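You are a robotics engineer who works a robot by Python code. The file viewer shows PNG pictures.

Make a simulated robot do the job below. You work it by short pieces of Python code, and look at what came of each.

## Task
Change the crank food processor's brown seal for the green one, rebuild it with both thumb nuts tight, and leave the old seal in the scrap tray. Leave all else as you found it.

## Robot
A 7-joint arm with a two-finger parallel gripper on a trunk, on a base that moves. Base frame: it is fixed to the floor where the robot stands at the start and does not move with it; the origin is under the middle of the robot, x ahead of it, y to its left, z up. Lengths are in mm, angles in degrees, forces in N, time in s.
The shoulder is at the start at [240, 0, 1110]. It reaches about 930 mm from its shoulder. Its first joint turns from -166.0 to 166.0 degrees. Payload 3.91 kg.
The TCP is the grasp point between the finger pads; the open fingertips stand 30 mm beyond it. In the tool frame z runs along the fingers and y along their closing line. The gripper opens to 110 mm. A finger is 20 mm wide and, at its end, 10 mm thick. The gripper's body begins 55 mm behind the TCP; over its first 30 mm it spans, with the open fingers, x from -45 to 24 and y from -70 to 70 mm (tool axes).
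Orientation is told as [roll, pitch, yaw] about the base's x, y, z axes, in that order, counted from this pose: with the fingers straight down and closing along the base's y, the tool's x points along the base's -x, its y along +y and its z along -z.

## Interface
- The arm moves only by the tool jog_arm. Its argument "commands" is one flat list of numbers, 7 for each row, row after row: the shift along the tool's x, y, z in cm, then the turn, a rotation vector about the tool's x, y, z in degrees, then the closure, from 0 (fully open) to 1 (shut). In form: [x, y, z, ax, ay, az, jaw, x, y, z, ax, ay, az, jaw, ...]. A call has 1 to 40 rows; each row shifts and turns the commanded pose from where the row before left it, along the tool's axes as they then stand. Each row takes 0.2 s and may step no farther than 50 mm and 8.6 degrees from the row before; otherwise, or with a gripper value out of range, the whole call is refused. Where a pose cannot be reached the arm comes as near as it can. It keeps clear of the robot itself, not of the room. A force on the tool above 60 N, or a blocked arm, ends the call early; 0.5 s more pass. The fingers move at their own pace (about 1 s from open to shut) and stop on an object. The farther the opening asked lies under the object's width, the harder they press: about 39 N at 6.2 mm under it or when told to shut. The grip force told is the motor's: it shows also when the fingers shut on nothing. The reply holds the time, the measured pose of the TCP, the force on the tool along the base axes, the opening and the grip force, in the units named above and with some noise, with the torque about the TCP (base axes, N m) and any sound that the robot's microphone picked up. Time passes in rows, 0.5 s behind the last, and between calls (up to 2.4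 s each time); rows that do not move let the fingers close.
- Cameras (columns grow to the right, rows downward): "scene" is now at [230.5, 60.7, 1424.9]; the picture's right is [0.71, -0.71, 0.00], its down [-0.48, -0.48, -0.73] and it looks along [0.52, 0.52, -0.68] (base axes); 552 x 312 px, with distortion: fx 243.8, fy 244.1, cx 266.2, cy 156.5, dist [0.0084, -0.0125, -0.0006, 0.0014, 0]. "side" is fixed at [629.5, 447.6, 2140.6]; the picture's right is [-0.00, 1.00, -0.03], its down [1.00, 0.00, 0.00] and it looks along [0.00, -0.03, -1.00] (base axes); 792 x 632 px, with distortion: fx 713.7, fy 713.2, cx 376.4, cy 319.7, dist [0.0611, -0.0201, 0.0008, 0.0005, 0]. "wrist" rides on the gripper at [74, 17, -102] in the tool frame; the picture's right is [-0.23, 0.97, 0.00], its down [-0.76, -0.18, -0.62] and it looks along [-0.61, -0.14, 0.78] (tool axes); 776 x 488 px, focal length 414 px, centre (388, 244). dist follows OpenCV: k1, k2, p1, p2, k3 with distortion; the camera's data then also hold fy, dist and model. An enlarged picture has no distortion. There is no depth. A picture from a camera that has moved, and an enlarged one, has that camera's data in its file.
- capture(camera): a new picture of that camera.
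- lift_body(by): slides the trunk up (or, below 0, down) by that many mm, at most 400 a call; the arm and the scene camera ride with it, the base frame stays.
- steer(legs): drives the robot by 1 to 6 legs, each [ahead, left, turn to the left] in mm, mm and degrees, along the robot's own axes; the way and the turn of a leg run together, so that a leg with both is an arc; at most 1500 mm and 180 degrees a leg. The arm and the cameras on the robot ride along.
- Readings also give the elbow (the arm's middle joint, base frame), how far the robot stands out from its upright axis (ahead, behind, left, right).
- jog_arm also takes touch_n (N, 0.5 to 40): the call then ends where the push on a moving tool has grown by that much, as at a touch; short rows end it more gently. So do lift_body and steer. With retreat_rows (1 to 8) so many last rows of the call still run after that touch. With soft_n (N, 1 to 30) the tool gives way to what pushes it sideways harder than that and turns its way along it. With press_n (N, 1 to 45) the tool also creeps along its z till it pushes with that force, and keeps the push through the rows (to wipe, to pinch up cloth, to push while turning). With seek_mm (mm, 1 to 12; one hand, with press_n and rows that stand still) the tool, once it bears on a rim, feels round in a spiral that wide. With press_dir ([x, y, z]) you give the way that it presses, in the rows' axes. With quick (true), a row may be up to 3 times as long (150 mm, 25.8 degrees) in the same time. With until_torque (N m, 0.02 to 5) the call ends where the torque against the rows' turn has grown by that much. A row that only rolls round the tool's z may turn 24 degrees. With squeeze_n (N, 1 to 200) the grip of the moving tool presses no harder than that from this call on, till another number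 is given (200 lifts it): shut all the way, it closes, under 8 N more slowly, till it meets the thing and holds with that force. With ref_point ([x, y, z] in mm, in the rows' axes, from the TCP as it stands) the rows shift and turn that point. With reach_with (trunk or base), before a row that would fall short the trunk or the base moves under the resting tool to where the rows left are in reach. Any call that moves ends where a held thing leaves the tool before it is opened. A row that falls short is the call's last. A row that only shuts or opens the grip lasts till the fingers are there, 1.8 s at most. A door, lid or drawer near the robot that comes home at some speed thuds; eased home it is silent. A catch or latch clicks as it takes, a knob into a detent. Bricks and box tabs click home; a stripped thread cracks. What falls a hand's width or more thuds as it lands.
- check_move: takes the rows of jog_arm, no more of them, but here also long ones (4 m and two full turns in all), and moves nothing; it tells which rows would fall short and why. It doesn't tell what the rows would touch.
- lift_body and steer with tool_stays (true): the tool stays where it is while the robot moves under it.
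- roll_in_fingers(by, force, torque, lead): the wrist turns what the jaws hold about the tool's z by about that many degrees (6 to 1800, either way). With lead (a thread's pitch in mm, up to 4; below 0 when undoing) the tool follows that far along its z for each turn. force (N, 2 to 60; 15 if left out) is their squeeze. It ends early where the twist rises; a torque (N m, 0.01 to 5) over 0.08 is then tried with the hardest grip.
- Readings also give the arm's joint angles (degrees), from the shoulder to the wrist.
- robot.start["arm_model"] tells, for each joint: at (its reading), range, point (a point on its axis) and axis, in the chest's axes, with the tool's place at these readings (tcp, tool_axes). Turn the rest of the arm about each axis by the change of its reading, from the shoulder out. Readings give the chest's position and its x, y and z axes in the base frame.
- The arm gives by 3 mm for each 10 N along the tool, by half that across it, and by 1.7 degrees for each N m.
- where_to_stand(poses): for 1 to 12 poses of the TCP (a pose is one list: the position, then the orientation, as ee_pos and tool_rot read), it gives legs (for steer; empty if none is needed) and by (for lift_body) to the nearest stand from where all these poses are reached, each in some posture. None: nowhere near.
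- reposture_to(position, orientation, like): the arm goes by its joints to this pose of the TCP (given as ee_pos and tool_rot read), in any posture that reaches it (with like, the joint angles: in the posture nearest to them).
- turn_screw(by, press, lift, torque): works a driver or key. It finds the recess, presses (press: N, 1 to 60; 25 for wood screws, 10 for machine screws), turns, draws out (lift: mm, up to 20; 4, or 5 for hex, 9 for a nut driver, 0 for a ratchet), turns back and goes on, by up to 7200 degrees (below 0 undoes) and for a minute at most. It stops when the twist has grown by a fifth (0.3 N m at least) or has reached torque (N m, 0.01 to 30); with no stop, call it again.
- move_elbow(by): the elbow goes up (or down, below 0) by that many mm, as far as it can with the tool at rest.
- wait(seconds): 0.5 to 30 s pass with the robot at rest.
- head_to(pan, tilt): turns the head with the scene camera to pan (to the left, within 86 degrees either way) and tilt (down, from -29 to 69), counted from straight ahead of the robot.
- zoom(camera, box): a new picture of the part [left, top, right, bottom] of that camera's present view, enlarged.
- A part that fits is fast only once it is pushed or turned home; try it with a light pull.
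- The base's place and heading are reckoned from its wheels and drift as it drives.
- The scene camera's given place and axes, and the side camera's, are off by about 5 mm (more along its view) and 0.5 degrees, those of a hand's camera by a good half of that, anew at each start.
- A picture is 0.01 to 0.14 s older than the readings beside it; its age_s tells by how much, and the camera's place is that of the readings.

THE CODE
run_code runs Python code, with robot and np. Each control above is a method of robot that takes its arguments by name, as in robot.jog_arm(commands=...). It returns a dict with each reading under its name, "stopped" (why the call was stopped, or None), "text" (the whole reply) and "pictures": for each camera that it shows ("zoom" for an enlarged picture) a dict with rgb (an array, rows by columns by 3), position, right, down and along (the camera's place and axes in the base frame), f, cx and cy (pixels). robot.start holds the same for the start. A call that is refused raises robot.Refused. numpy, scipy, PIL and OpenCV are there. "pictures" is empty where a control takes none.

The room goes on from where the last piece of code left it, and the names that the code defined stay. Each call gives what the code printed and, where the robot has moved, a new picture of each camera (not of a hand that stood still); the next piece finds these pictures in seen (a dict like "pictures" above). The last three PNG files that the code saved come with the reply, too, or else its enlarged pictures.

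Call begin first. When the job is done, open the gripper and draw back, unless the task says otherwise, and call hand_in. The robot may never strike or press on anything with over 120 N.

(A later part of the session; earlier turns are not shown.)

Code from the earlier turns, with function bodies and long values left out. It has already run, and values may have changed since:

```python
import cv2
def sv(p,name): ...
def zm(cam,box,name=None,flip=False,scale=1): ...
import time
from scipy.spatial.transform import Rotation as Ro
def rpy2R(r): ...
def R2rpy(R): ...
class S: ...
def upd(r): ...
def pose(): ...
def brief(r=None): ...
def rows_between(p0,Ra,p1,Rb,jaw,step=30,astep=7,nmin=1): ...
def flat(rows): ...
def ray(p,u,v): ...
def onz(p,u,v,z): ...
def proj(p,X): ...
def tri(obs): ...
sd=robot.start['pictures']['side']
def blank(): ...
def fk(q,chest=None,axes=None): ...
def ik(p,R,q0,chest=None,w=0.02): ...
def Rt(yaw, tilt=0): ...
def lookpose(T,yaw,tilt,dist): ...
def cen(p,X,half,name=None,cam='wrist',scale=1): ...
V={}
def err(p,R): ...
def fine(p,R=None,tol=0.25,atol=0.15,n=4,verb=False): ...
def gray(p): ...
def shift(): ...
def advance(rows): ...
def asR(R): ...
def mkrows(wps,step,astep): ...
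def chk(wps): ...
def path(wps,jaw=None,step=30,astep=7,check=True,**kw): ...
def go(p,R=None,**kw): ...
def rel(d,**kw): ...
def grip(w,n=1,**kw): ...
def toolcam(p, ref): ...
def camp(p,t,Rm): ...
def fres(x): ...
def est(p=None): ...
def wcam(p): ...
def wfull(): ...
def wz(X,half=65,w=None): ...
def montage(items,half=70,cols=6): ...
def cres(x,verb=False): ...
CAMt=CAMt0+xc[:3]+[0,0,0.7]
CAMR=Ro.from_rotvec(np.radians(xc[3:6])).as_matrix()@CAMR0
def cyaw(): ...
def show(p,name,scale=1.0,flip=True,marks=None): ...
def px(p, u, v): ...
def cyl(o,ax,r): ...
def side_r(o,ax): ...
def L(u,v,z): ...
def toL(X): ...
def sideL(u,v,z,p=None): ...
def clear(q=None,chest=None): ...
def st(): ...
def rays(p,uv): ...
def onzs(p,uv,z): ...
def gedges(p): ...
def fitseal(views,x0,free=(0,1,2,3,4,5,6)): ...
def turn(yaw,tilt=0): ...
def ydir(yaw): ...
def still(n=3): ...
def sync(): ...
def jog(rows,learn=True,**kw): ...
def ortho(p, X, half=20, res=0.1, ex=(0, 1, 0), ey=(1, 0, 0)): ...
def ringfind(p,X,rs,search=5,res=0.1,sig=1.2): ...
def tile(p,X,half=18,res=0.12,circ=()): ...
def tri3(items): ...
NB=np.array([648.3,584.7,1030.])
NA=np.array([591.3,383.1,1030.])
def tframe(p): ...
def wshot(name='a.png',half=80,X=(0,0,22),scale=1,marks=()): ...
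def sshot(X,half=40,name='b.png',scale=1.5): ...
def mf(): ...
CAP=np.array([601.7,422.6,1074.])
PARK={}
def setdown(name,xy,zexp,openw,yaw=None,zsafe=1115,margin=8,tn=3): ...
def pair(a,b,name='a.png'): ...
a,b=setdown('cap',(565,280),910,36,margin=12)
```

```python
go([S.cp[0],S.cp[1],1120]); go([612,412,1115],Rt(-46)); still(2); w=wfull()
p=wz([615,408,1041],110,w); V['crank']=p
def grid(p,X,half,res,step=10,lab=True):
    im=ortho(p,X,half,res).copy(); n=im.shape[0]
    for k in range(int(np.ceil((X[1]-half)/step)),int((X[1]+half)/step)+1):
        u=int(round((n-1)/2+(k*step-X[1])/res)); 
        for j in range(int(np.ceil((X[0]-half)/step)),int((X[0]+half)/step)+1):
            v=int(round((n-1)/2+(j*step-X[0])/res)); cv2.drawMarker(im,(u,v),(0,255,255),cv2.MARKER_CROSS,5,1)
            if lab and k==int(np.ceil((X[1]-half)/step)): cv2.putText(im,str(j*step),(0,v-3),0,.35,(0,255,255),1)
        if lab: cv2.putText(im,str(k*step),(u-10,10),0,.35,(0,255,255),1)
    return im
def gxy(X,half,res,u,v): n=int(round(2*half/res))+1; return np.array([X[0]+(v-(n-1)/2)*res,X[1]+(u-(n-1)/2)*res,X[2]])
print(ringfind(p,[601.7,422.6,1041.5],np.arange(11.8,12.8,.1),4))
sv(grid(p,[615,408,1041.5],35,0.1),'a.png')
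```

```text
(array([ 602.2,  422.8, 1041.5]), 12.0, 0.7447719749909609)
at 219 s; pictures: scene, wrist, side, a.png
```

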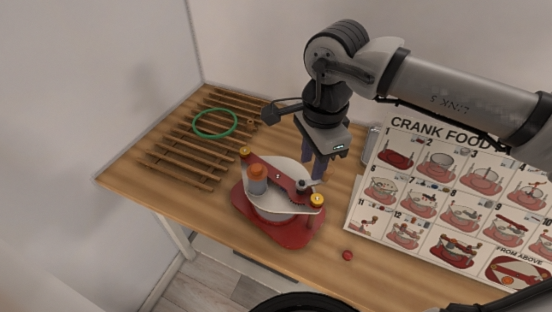

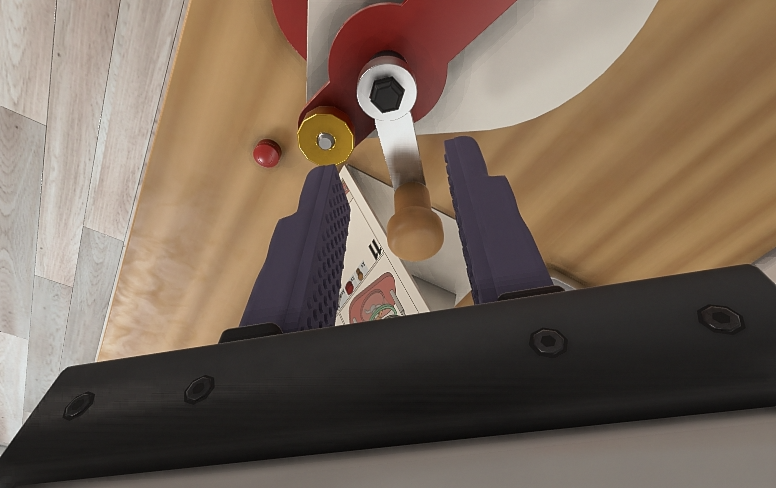

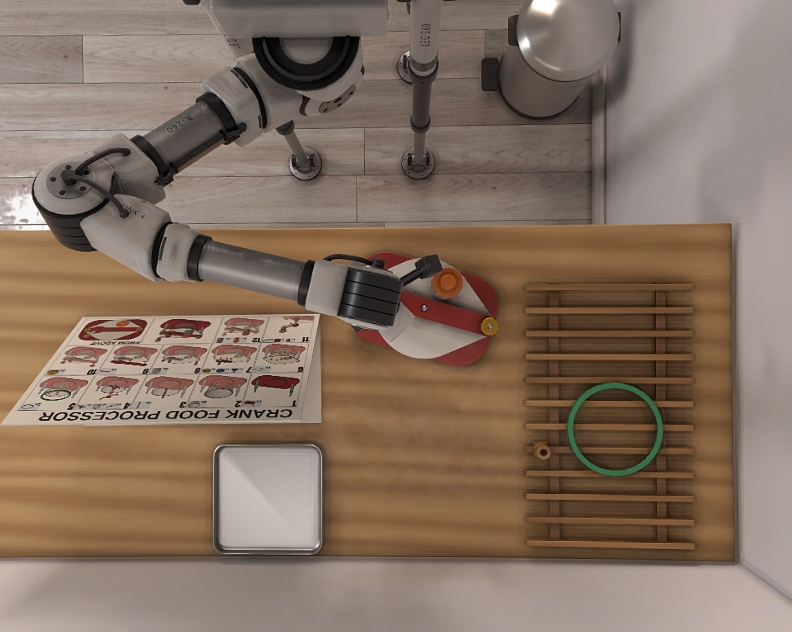

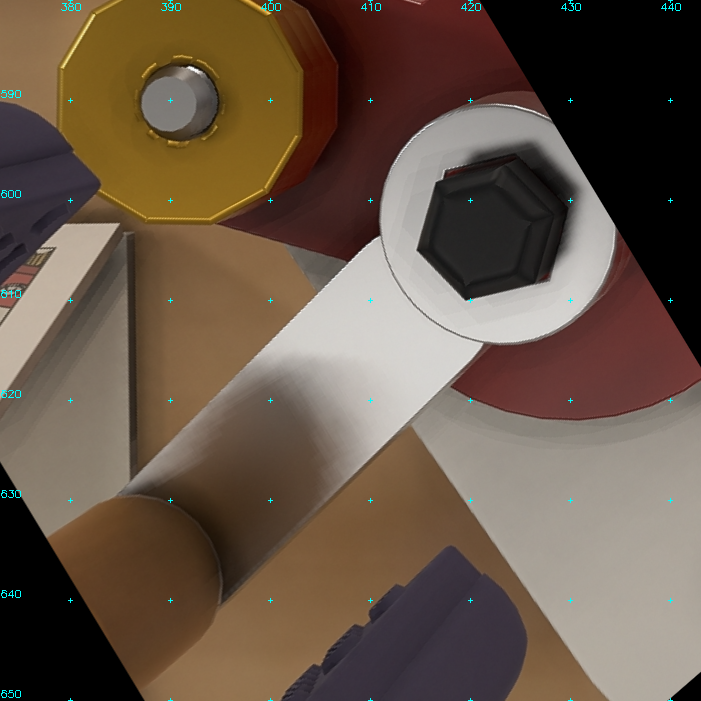

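```python
def heard(): return [l for l in S.last['text'].split('\n') if 'heard' in l]
def pull(n,d=1.5,lim=20,verb=True):
    for i in range(n):
        r=jog([[0,0,-d/10,0,0,0,S.jaw]]+[[0,0,0,0,0,0,S.jaw]]*2,learn=False); f=mf()
        if verb: print(i,r['ee_pos'],f,r['grip_width'],heard())
        if np.linalg.norm(f)>lim or r['stopped']: return False
    return True
HOME={}
HOME['cap']=dict(p=CAP.copy(),R=Rt(-46))
CR=np.array([620.3,404.3,1064.5]); grip(27); go(CR+[0,0,45],Rt(-45.2)); go(CR+[0,0,16],step=8); go(CR,step=4,touch_n=3); still(); brief()
a=wshot(None,110,(15,0,22))
grip(0,1,squeeze_n=30); still(); brief(); b=wshot(None,110,(15,0,22))
HOME['crank']=dict(p=S.cp.copy(),R=S.cR.copy(),held=b,meas=pose())
if pull(8,2.5,14): rel([0,0,10],step=5)
c=wshot(None,110,(15,0,22)); pair(b,c); sshot(CR-[0,0,15],35);
```

```text
t 224.1 pos [619.9, 403.3, 1065.2] rot [0.1, 0.1, -45.4] F [-1.0, 0.8, 0.8] M [0.01, 0.01, 0.02] w 27.4 ff 0.0 stop None
   >> mean force: [-0.15, -0.28, 0.01]
   >> joints allow a turn about the tool's z of: [230.0, -120.0]
t 226.0 pos [619.9, 403.2, 1065.3] rot [0.1, 0.1, -45.4] F [-0.1, 0.1, -0.4] M [0.02, 0.01, -0.02] w 15.2 ff 26.4 stop None
   >> mean force: [0.15, 0.25, 0.34]
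   >> joints allow a turn about the tool's z of: [230.0, -120.0]
0 [620.3, 405.1, 1066.9] [ 0.15  0.05 -0.04] 15.2 []
1 [620.1, 405.0, 1069.9] [ 0.15  0.09 -1.08] 15.2 []
2 [621.0, 404.4, 1071.5] [ 0.13  0.09 -0.9 ] 15.2 []
3 [621.2, 403.8, 1073.5] [-0.15 -0.69 -0.33] 15.2 []
4 [621.5, 404.1, 1077.4] [-0.06 -0.23 -0.52] 15.2 []
5 [621.2, 405.9, 1079.9] [ 0.46 -0.25 -0.59] 15.2 []
6 [621.6, 404.2, 1082.1] [ 0.09  0.02 -0.77] 15.2 []
7 [621.4, 404.5, 1084.3] [-0.12  0.   -0.77] 15.2 []
at 233 s; pictures: scene, wrist, side, a.png, b.png
```

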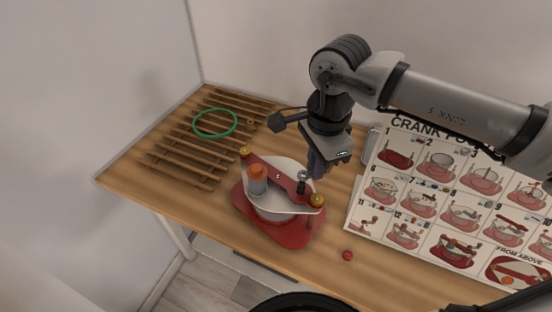

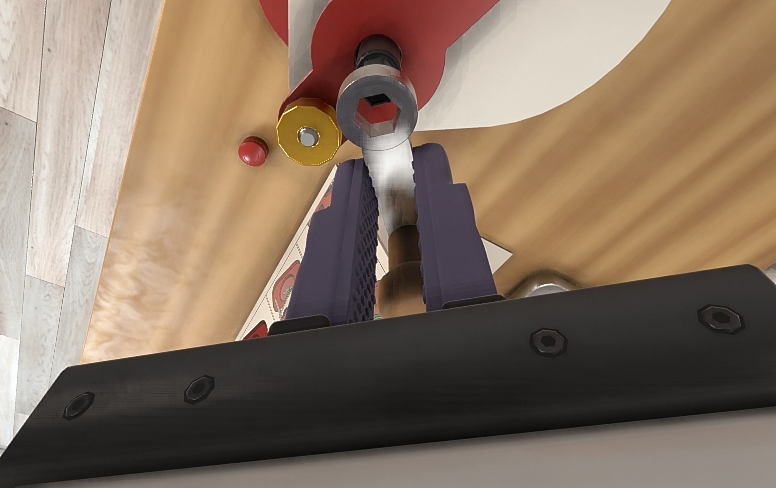

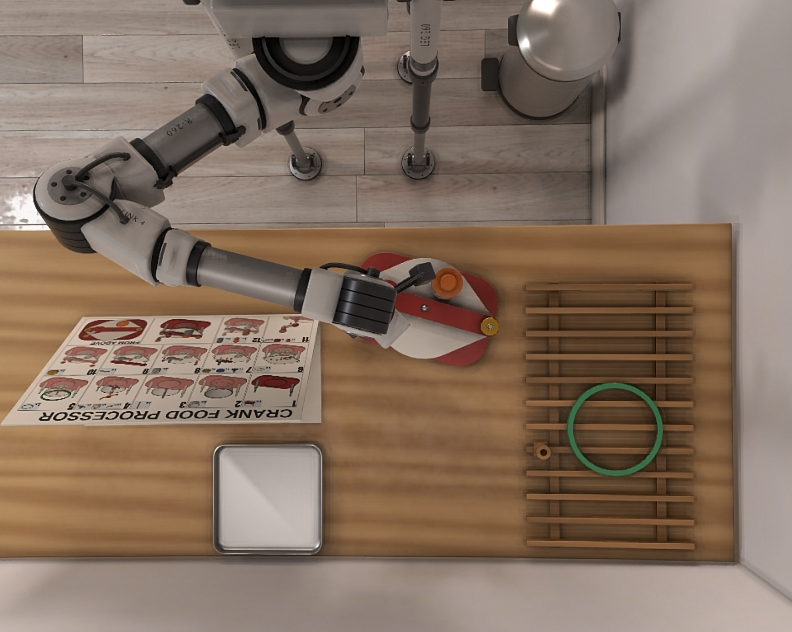

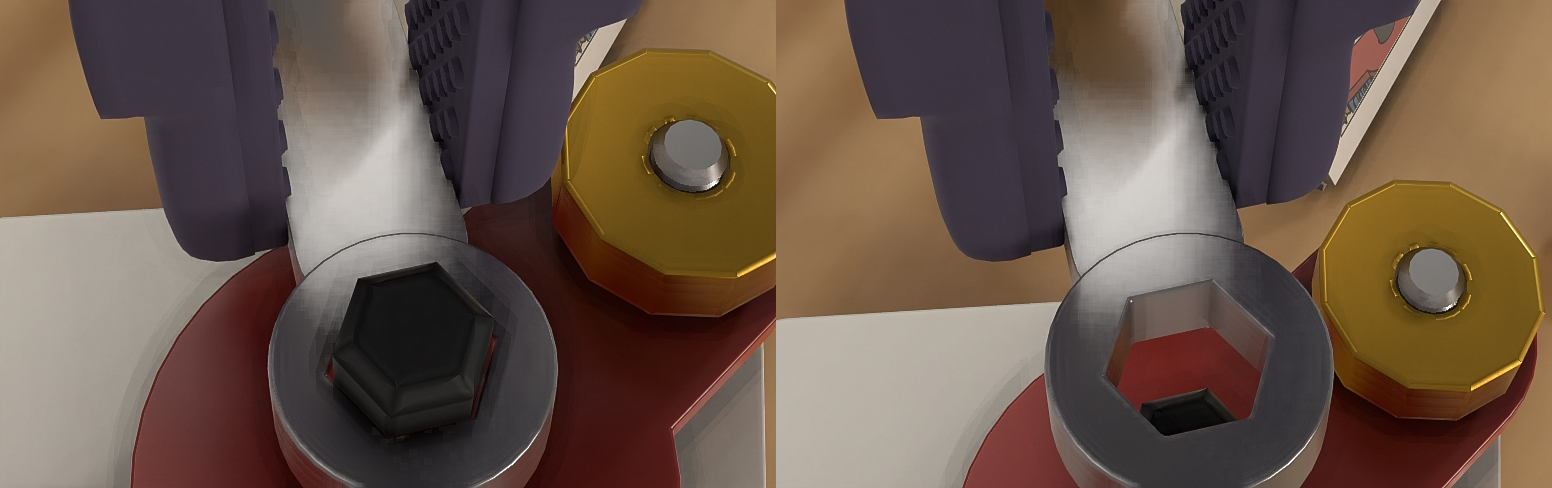

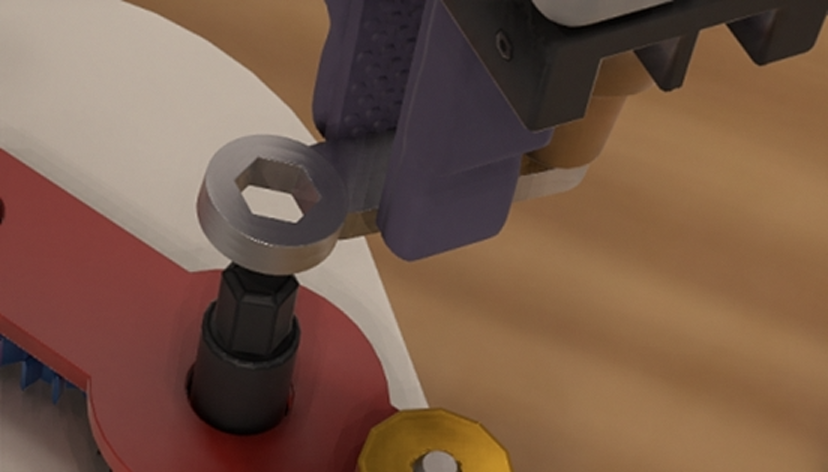

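```python
a,b=setdown('crank',(555,-60),911.5,27); pair(a,b); st()
```

```text
STOPPED: stopped in row 3: the force on the tool changed by as much as was aske 
down [555.4, -60.1, 919.0] [-0.55  0.11  0.89] clear [97, 277]
t 246.2 pos [554.3, -60.0, 959.3] rot [0.0, -0.2, -45.4] F [-0.5, -0.3, -0.1] M [-0.01, 0.04, 0.02] w 26.7 ff 0.1 stop None
   >> joints allow a turn about the tool's z of: [310.0, -30.0]
   q [110.9, 92.1, -90.3, 109.7, -88.1, 88.9, -135.6] elbow [197.4, -16.8, 1171.2] clear card/proc [119, 277]
at 246 s; pictures: scene, wrist, side, a.png
```

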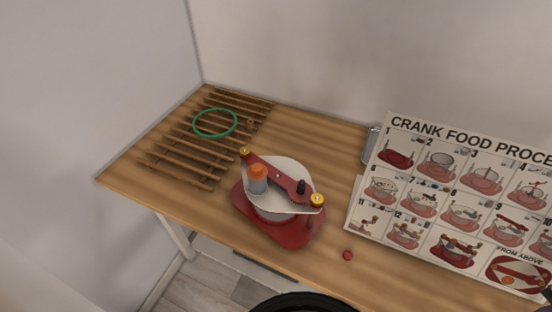

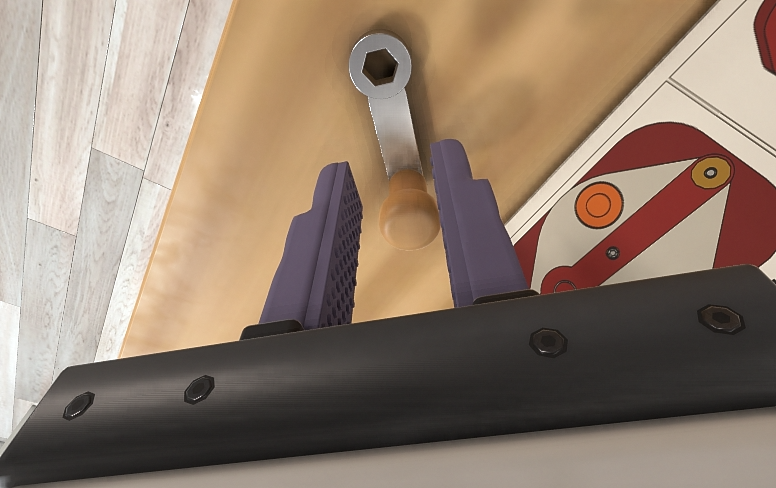

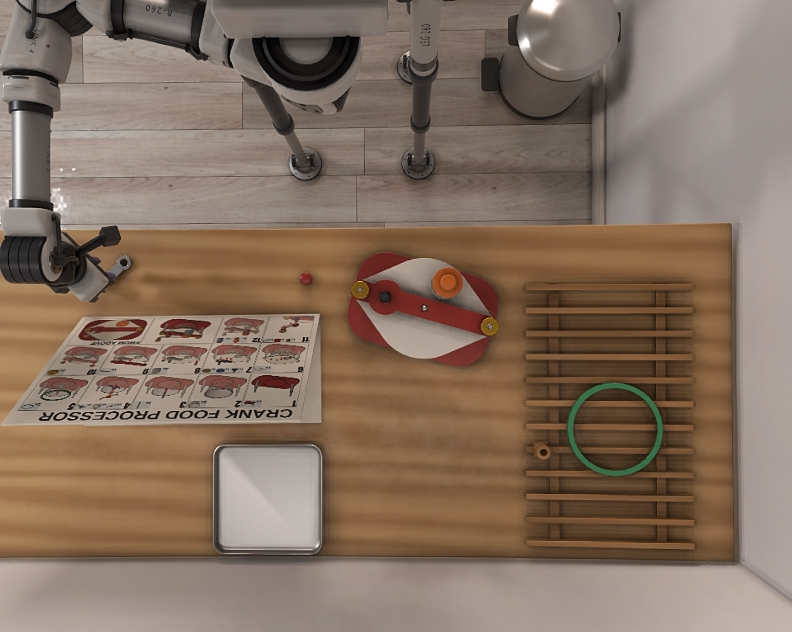

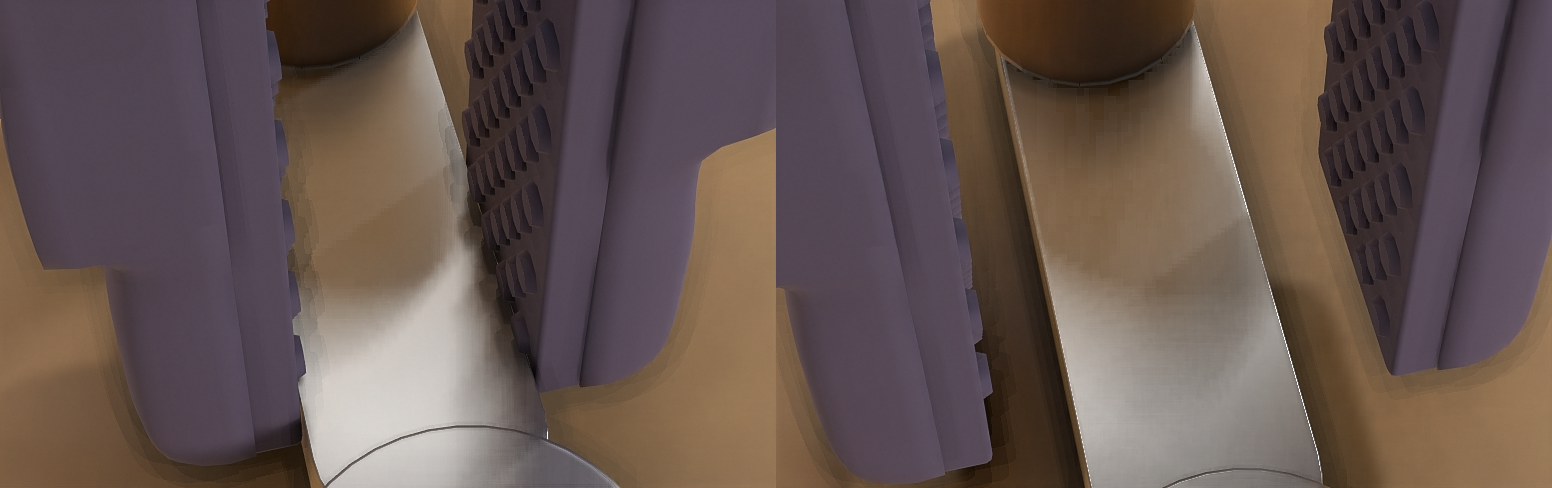

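```python
grip(70); go([545,-10,990],Rt(-45)); turn(-120); 
p,R=lookpose([555,-60,895],-120,25,230); print(p); go(p,R,step=15,astep=5); st()
w=wfull(); V['cs']=wz([555,-60,895],110,w); show(V['cs'],'a.png',1.5)
```

```text
[620.32  15.57 940.36]
t 252.1 pos [621.0, 15.8, 940.6] rot [0.1, -24.8, -120.1] F [0.3, 0.0, 0.5] M [0.06, -0.1, 0.01] w 69.7 ff 0.0 stop None
   >> joints allow a turn about the tool's z of: [210.0, -130.0]
   q [88.6, 102.7, -102.7, 115.4, -97.9, 93.7, -33.7] elbow [335.0, -18.5, 1225.5] clear card/proc [22, 242]
at 252 s; pictures: scene, wrist, side, a.png
```

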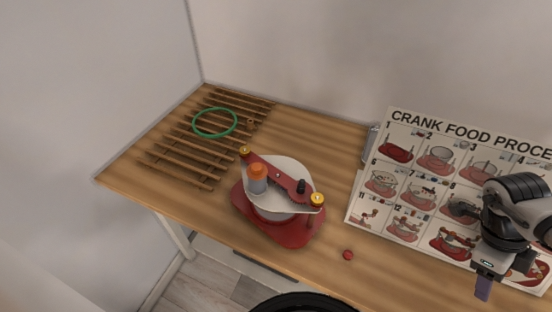

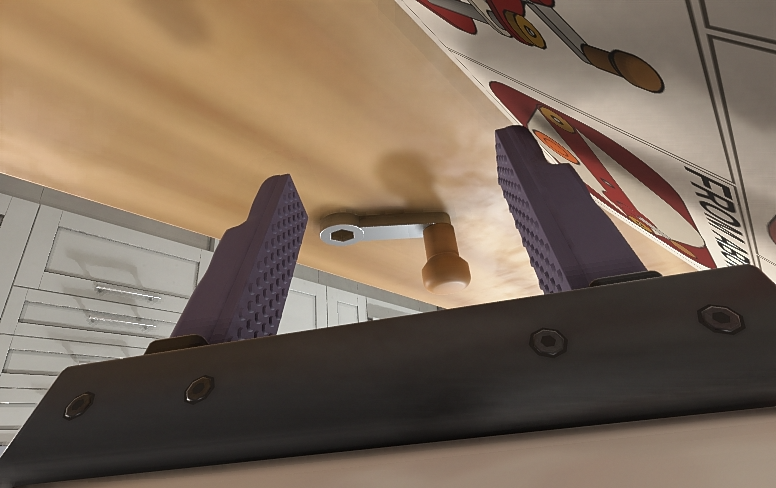

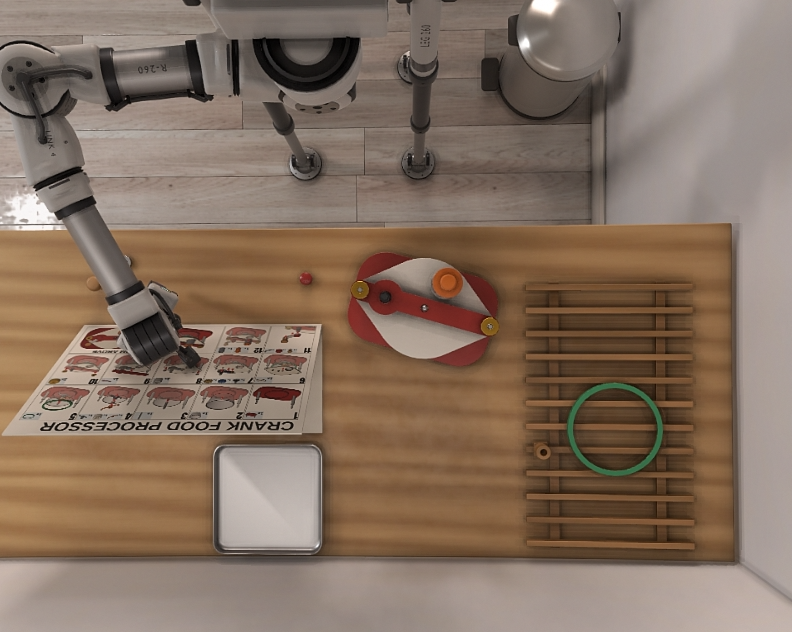

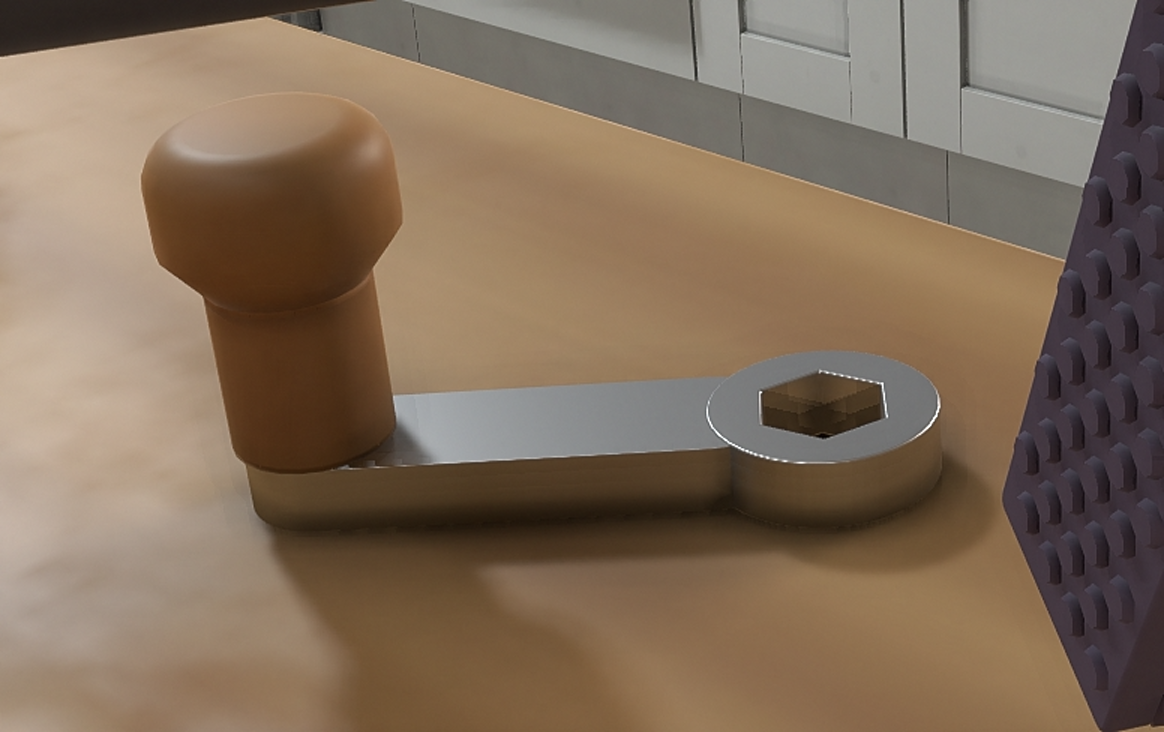

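```python
go([570,5,965],Rt(-120,12),step=10,astep=4); go([540,0,1000],Rt(-120),step=10,astep=4); go([540,60,1100],Rt(-90)); st()
s2=robot.capture(camera='side')['pictures']['side']
print('card BL was',onz(sd,320,314,882),'now',onz(s2,322,324,882),' BR was',onz(sd,81,316,882),'now',onz(s2,83,325,882))
for pic,uv in ((HOME['crank']['held'],(412,234)),(PARK['crank']['held'],(468,426))):
    q=tframe(pic); o,d=ray(q,775-uv[0],487-uv[1]); print('hub far edge at tool x=14:',o+d*(14-o[0])/d[0])
for pic,uv in ((PARK['crank']['after'],(1250-776,469)),):
    q=tframe(pic); o,d=ray(q,775-uv[0],487-uv[1]); print('after:',o+d*(14-o[0])/d[0])
zm('side',[0,280,400,600],'a.png');
```

```text
t 256.4 pos [541.5, 61.2, 1099.7] rot [0.1, -0.1, -90.1] F [0.6, -0.9, 1.2] M [0.01, 0.0, -0.01] w 69.7 ff 0.1 stop None
   >> joints allow a turn about the tool's z of: [50.0, -100.0]
   q [112.6, 103.9, -72.0, 124.5, -68.4, 96.3, -74.5] elbow [189.7, -2.2, 1249.3] clear card/proc [205, 276]
card BL was [625.49 305.83 882.  ] now [643.18 309.42 882.  ]  BR was [ 630.11 -118.32  882.  ] now [ 646.06 -114.76  882.  ]
hub far edge at tool x=14: [14.   -2.57 23.41]
hub far edge at tool x=14: [14.   -2.27 22.98]
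after: [14.   -2.86 29.72]
at 256 s; pictures: scene, wrist, side, a.png
```

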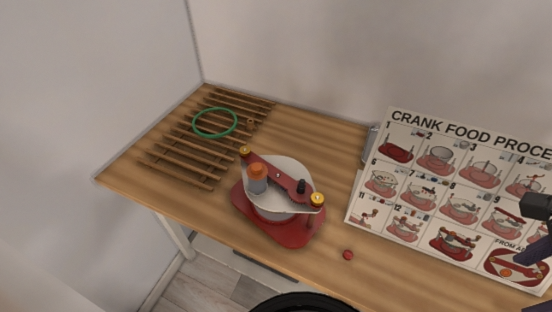

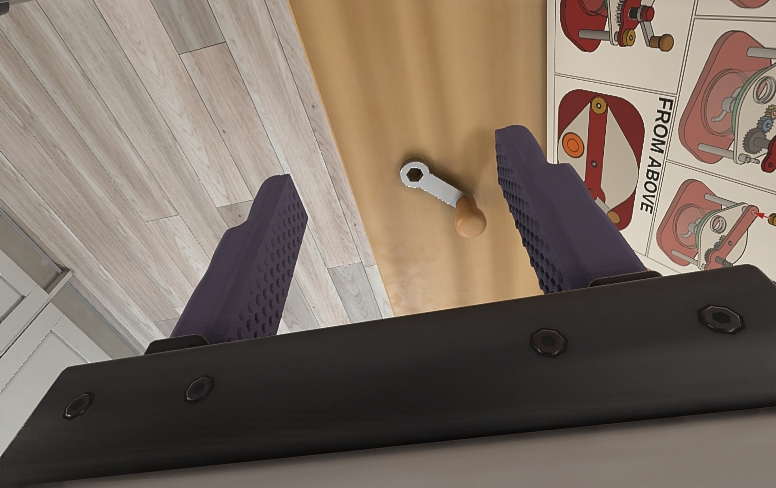

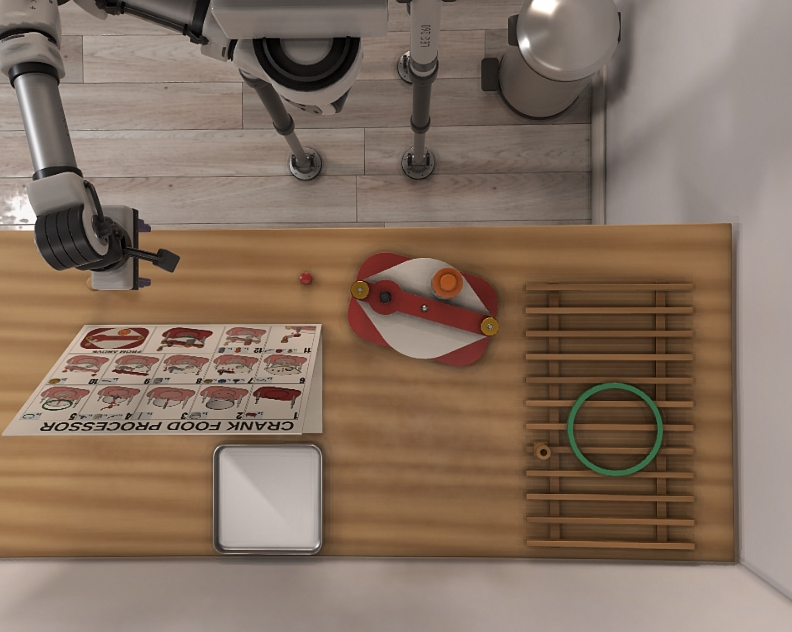

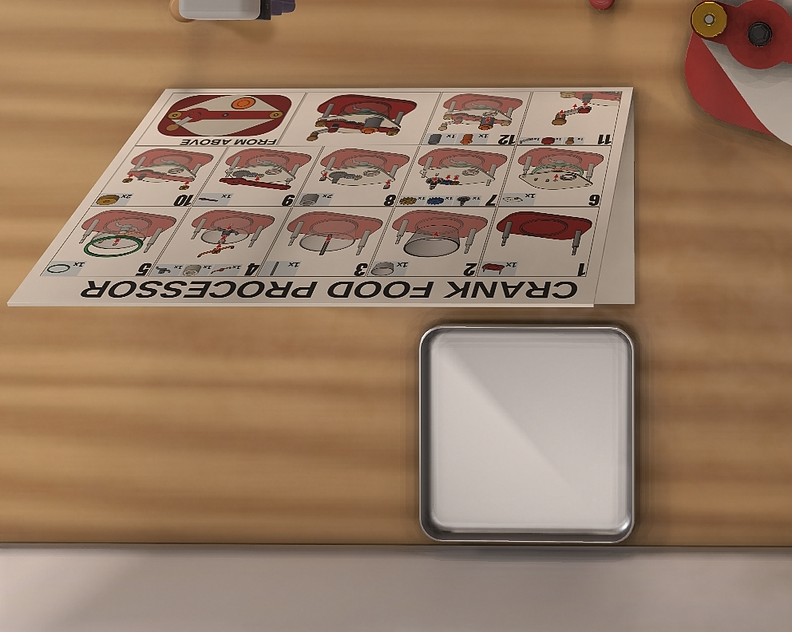

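```python
a_,b_=np.meshgrid(np.linspace(0,1,32),np.linspace(-116,313,44))
CARD=np.c_[644+158*a_.ravel(),b_.ravel(),882+256*a_.ravel()]
CARD=np.vstack([CARD,np.c_[np.full(a_.size,835.)-33*a_.ravel(),b_.ravel(),882+256*a_.ravel()]])
def handclear(p,R,O=None):
    O=CARD if O is None else O; Q=(O-p)@R; wd=(1-S.jaw)*55+16
    d=[]
    for l,h in (([-10,-wd,-55],[10,wd,30]),([-45,-70,-85],[24,70,-55]),([-65,-62,-175],[50,62,-85]),([55,-10,-150],[115,45,-85])):
        d.append(np.linalg.norm(np.maximum(np.maximum(np.array(l)-Q,Q-np.array(h)),0),axis=1).min())
    return min(d)
def clear(q=None,chest=None):
    q=S.last['joint angles'] if q is None else q
    _,_,P=fk(q,chest); up=P[1]+(P[2]-P[1])/np.linalg.norm(P[2]-P[1])*350
    segs=[(P[1],up,55),(up,P[3],70),(P[3],P[4],65),(P[4],P[5],50),(P[5],P[6],55)]
    t=np.linspace(0,1,25)[:,None]
    proc=np.array([L(22,45,1073),L(-92,-49,1073),L(-62,0,1055),NA,NB])
    return [round(min(np.min(np.linalg.norm((A+(B-A)*t)[:,None]-O[None],axis=2))-r for A,B,r in segs)) for O in (CARD,proc)]
def path(wps,jaw=None,step=30,astep=7,check=True,**kw):
    if jaw is not None: S.jaw=jaw
    rows=mkrows(wps,step,astep); p,R=S.cp.copy(),S.cR.copy(); m=1e9
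    for r in rows:
        p=p+R@np.array(r[:3])*10; R=R@Ro.from_rotvec(np.radians(r[3:6])).as_matrix(); m=min(m,handclear(p,R))
    if m<15: raise RuntimeError('hand near card %.0f'%m)
    if check:
        t=chk(wps)
        if 'every row is in reach' not in t: raise RuntimeError(t)
    return jog(rows,**kw)
def polyang(p,X,r0,r1,nsym):
    im=cv2.GaussianBlur(ortho(p,X,r1+1,0.08).astype(np.float32),(0,0),1.5); n=im.shape[0]; g=(np.arange(n)-n//2)*.08; a,b=np.meshgrid(g,g); rho=np.hypot(a,b)
    gy=cv2.Sobel(im,cv2.CV_32F,1,0); gx=cv2.Sobel(im,cv2.CV_32F,0,1); z=(gx+1j*gy); mag=np.abs(z); m=((rho>r0)&(rho<r1))[...,None]
    s=(m*mag*np.minimum(mag,40)*np.exp(1j*nsym*np.angle(z))).sum(); return np.degrees(np.angle(s))/nsym, abs(s)/(m*mag*np.minimum(mag,40)).sum()
grip(40); path([([570,300,1125],Rt(-90)),([NB[0],NB[1],1125],Rt(-90)),([NB[0],NB[1],1085],Rt(-90))]); still(2)
p=wz(NB); print(ringfind(p,NB,[2.8,2.9,3.0],3),polyang(p,NB-[0,0,3.5],12.5,14.5,12)); sv(grid(p,NB-[0,0,3.5],18,0.06,5),'a.png')
```

```text
(array([ 649.4,  585.2, 1030. ]), 2.9, 0.8459865357673759) (np.float32(-0.7841706), np.float32(0.4907842))
at 263 s; pictures: scene, wrist, side, a.png
```

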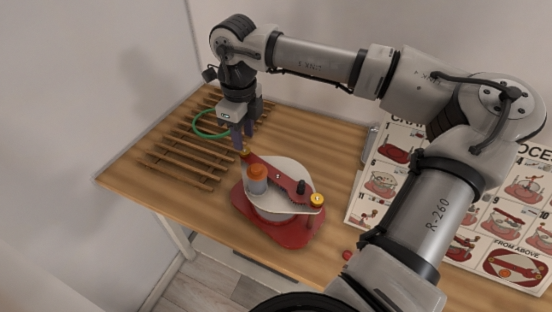

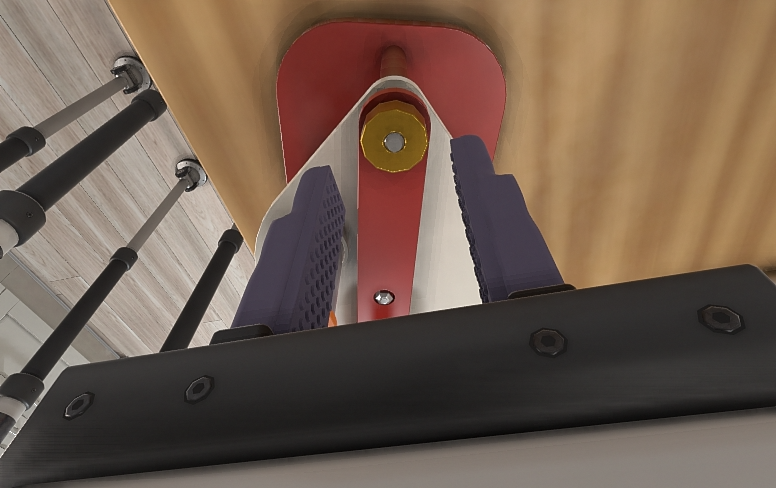

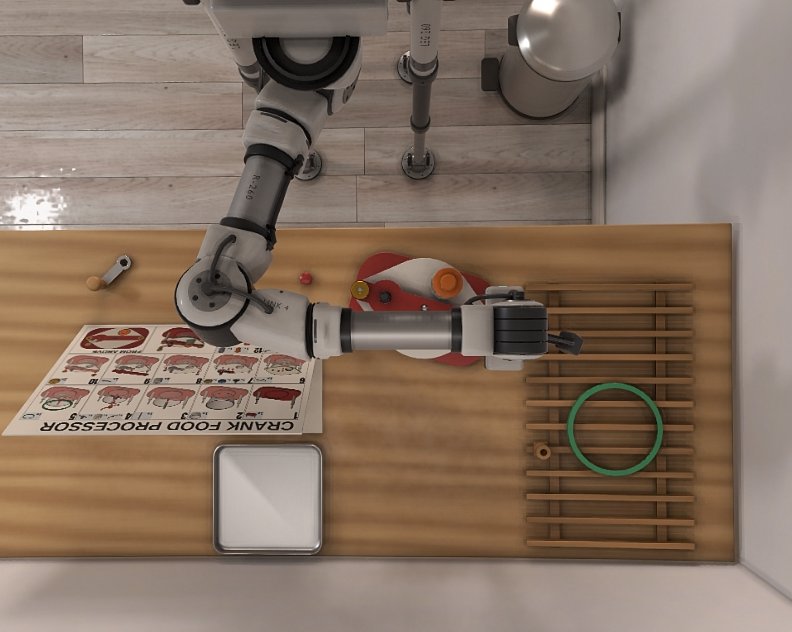

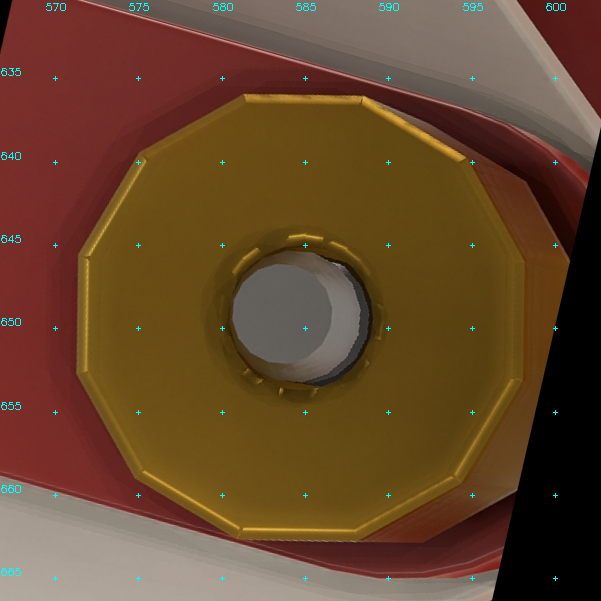

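```python
NBg=np.array([648.7,584.8,1046.5]); grip(37); go(NBg+[0,0,18],Rt(-90.8)); go(NBg,step=4,touch_n=4); still(); brief()
grip(0,1,squeeze_n=60); still(); brief()
for i in range(10):
    r=jog([[0,0,0,0,0,-4,1]]+[[0,0,0,0,0,0,1]]*1,learn=False); print(i,r['ee_pos'],r['tool_rot'],r['ft_force'],r['moment'],r['grip_width'],heard())
    if abs(r['moment'][2])>0.9 or r['stopped']: break
p=wshot(); print(polyang(p,NB-[0,0,3.5],12.5,14.5,12))
```

```text
t 266.3 pos [648.9, 585.2, 1047.4] rot [-0.1, 0.0, -90.5] F [0.4, 0.2, -0.7] M [-0.01, -0.01, 0.02] w 37.2 ff 0.0 stop None
   >> mean force: [0.07, -0.09, 0.15]
   >> joints allow a turn about the tool's z of: [170.0, -170.0]
t 268.2 pos [648.3, 586.3, 1046.4] rot [-0.1, 0.0, -90.5] F [-0.4, -0.1, 0.6] M [-0.02, 0.02, 0.01] w 26.0 ff 38.7 stop None
   >> mean force: [0.08, -0.27, 0.17]
   >> joints allow a turn about the tool's z of: [170.0, -170.0]
0 [648.2, 586.3, 1046.4] [-0.1, 0.1, -87.1] [2.3, 1.3, 0.7] [-0.02, 0.01, -0.08] 26.0 []
1 [648.2, 586.3, 1046.4] [-0.1, 0.1, -83.1] [0.5, 4.7, 0.3] [-0.02, 0.04, -0.07] 26.0 []
2 [648.2, 586.3, 1046.4] [-0.1, 0.1, -78.9] [2.8, 4.5, 0.5] [-0.04, -0.02, -0.11] 26.0 []
3 [648.2, 586.3, 1046.4] [-0.1, 0.1, -75.0] [-0.9, 2.7, 0.3] [0.02, -0.01, -0.07] 26.0 []
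4 [648.1, 586.3, 1046.5] [-0.2, 0.3, -70.9] [-1.0, 2.5, 0.2] [0.0, -0.02, -0.07] 26.0 []
5 [648.1, 586.2, 1046.5] [0.0, 0.2, -67.1] [-1.2, 2.5, 0.7] [-0.03, 0.0, -0.09] 26.0 []
6 [648.1, 586.2, 1046.5] [-0.1, 0.2, -62.9] [-1.7, 2.6, -0.2] [0.04, 0.0, -0.06] 26.0 []
7 [648.0, 586.2, 1046.5] [-0.2, 0.2, -59.1] [-1.0, 2.7, -0.8] [0.03, 0.0, -0.06] 26.0 []
8 [648.0, 586.2, 1046.5] [-0.2, 0.2, -54.8] [-1.7, -0.8, -2.7] [0.07, 0.0, 0.02] 26.0 []
9 [648.0, 586.2, 1046.5] [-0.1, 0.2, -51.1] [-1.6, 0.2, -2.3] [0.02, -0.05, -0.06] 26.0 []
(np.float32(9.1156225), np.float32(0.53931457))
at 274 s; pictures: scene, wrist, side, a.png
```

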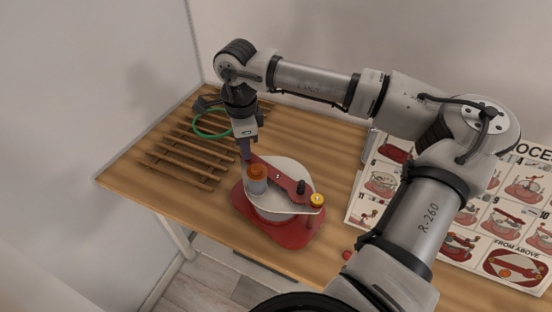

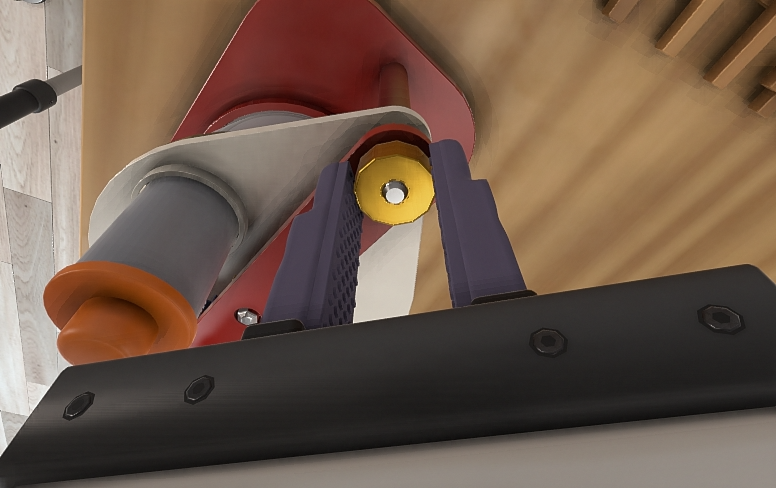

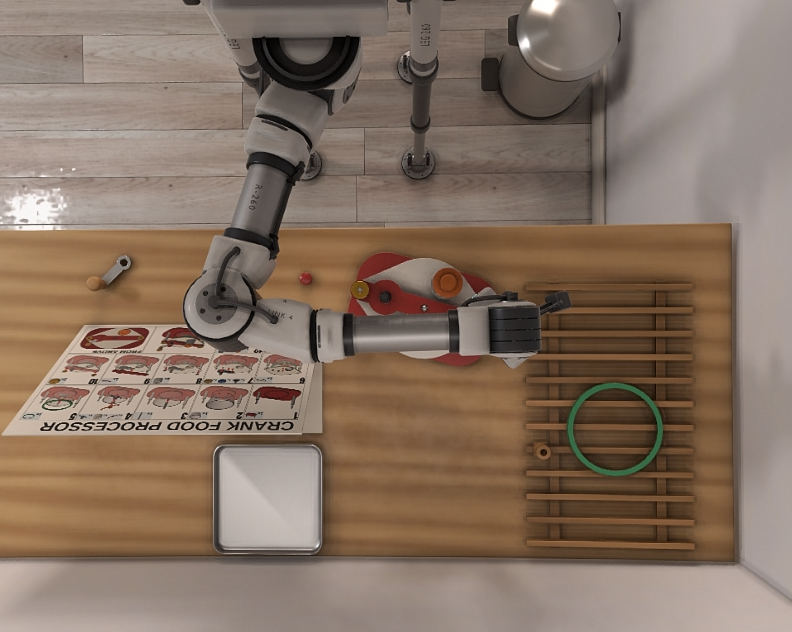

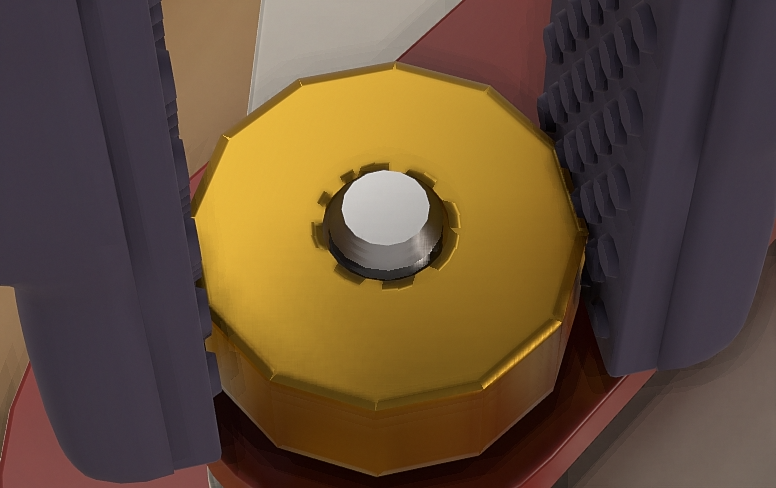

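```python
def toolring(p,zs,rs,xy=(0,0),search=4):
    q=tframe(p); return [(z,)+ringfind(q,np.array([xy[0],xy[1],z],float),rs,search) for z in zs]
def nutstud(p,zn,zs):
    # centres, in the tool frame, of the nut's bore edge and the stud's top, on given planes
    q=tframe(p); a=ringfind(q,np.array([0,0,zn],float),[13.3,13.5,13.7],3,sig=3); b=ringfind(q,np.array([0,0,zs],float),[2.8,2.9,3.0],4); return a,b
p0=wshot(None); print(nutstud(p0,20.5,16.5))
r=upd(robot.roll_in_fingers(by=-360,force=25,lead=-1.5)); print(r['text']); sync(); S.jaw=1-r['grip_width']/110
p1=wshot(None); print(nutstud(p1,20.5,18)); pair(p0,p1)
```

```text
((array([-0.2, -0.4, 20.5]), 13.3, 0.676920072156265), (array([ 0.5,  0.2, 16.5]), 2.8, 0.942628432312238))
time_s: 309.4
ee_pos: [650.0, 584.8, 1048.0]
tool_rot: [-0.3, 0.4, -50.5]
ft_force: [0.7, -0.2, 0.5]
mean force: [0.25, -0.01, -0.15]
moment: [0.02, 0.03, 0.02]
grip_width: 41.5
finger_force: 0.1
joint angles: [23.7, 103.8, -84.2, 114.0, -74.6, 89.3, -38.4]
elbow: [621.8, 222.3, 1248.6]
trunk travel left (down, up): [-673.0, 10.0]
robot x, y, heading: [51.2, 327.7, 0.5]
stands out: [663.0, 340.0, 346.0, 340.0]
chest position: [189.1, 330.1, 1157.9]
chest axes: [[1.0, 0.0027, 0.0], [-0.0027, 1.0, 0.0], [0.0, 0.0, 1.0]]
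head pan, tilt: [25.1, 48.0]
fingers rolled: -360.0
strokes: 4
((array([ 0.9, -0.3, 20.5]), 13.3, 0.6781023643527548), (array([ 1.4,  0.3, 18. ]), 2.9, 0.9650729309538725))
at 309 s; pictures: scene, wrist, side, a.png
```

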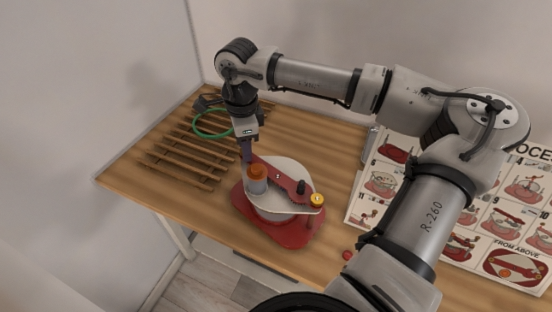

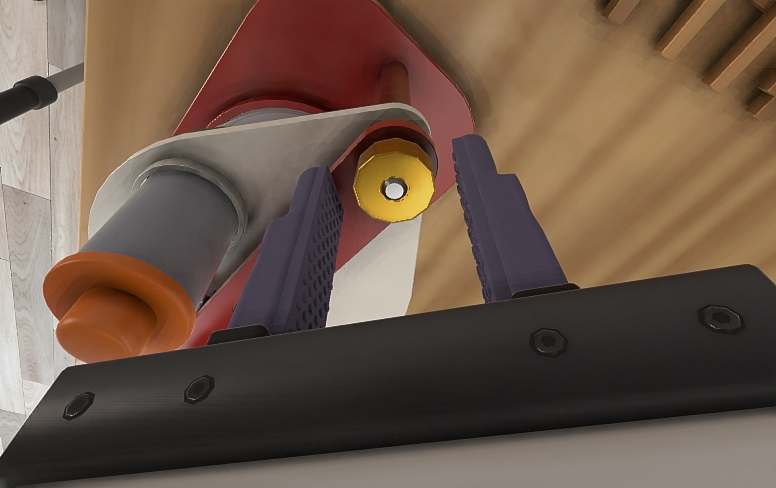

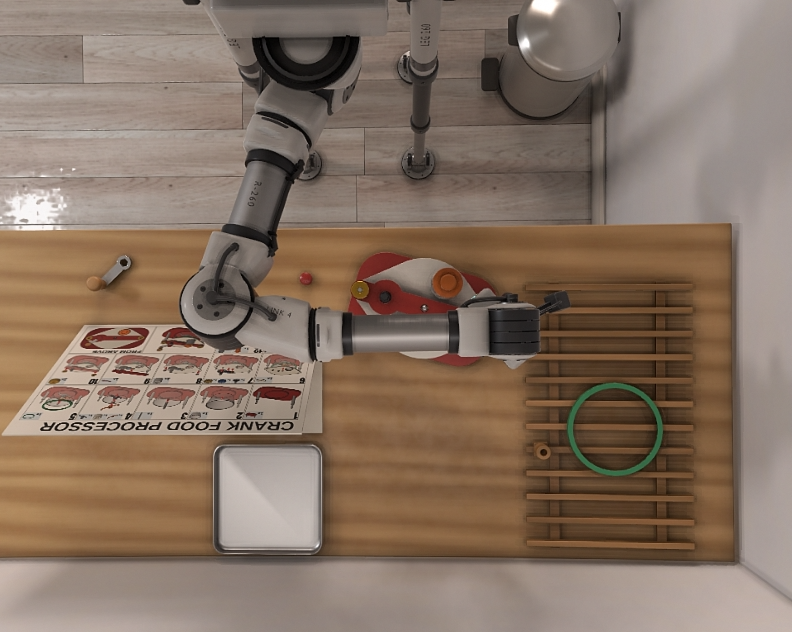

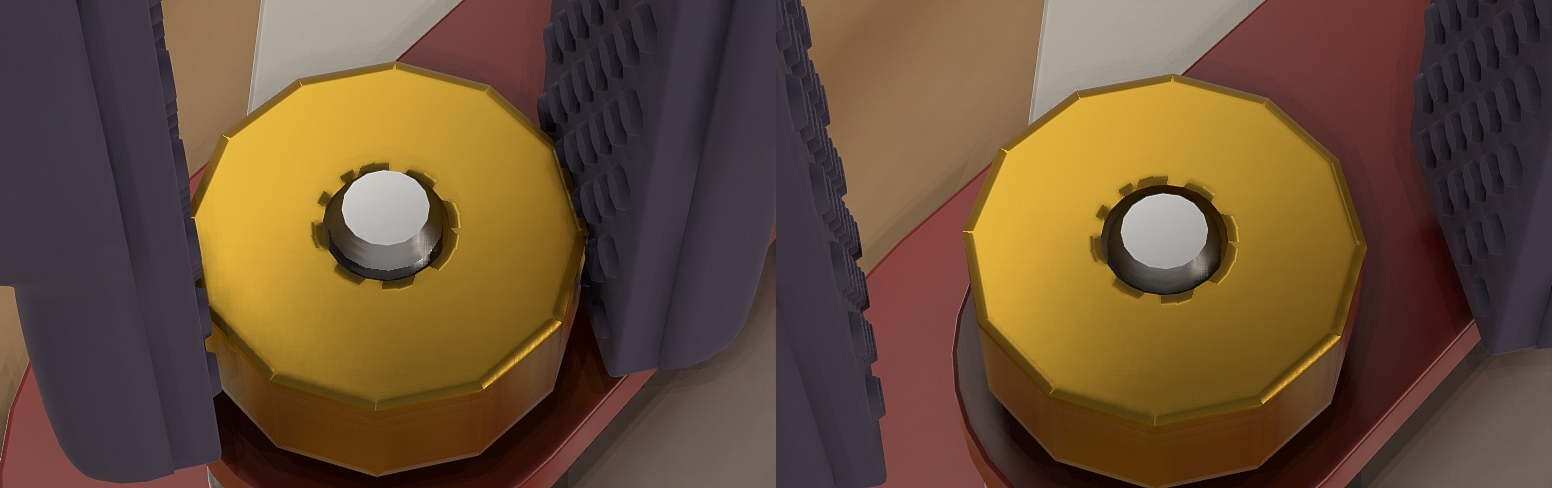

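```python
def roll(by,force=25,lead=None,torque=None):
    kw=dict(by=by,force=force); 
    if lead is not None: kw['lead']=lead
    if torque is not None: kw['torque']=torque
    t=time.time(); r=upd(robot.roll_in_fingers(**kw)); sync(); S.jaw=1-r['grip_width']/110 if r['finger_force']<3 else 1.0; brief(); print('   wall %.0f s'%(time.time()-t)); return r
go([648.7,585.0,1048.2],Rt(-50.8),check=False)
r=roll(-1800,25,-1.25); p0=wshot(None); print(nutstud(p0,20.5,24.5))
if r['finger_force']<3 and not r['stopped']:
    r=roll(-1080,25,-1.25)
p1=wshot(None); print(nutstud(p1,20.5,28)); pair(p0,p1); sshot(NB,25)
```

```text
t 383.0 pos [648.6, 585.0, 1051.8] rot [-0.6, 0.4, 59.6] F [0.6, 0.1, 0.1] M [-0.02, 0.01, 0.01] w 41.5 ff 0.0 stop None
   >> mean force: [-0.11, 0.11, -0.05]
   >> fingers rolled: -1010.0
   >> strokes: 7
   wall 213 s
((array([ 1. ,  0.6, 20.5]), 13.3, 0.6113258933083583), (array([-0.3, -0.2, 24.5]), 3.0, 0.9738464596917039))
t 399.8 pos [649.0, 585.6, 1058.6] rot [-0.4, 0.3, 59.6] F [-0.3, 0.0, 0.0] M [0.01, 0.01, 0.01] w 26.4 ff 22.3 stop it has come off its thread and is still held
   >> fingers rolled: -180.0
   >> strokes: 2
   >> stopped: it has come off its thread and is still held
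   wall 45 s
((array([ 0.2, -0.2, 20.5]), 13.3, 0.5248263842115432), (array([-1.6,  0.1, 28. ]), 2.8, 0.34638472298961887))
at 400 s; pictures: scene, wrist, side, a.png, b.png
```

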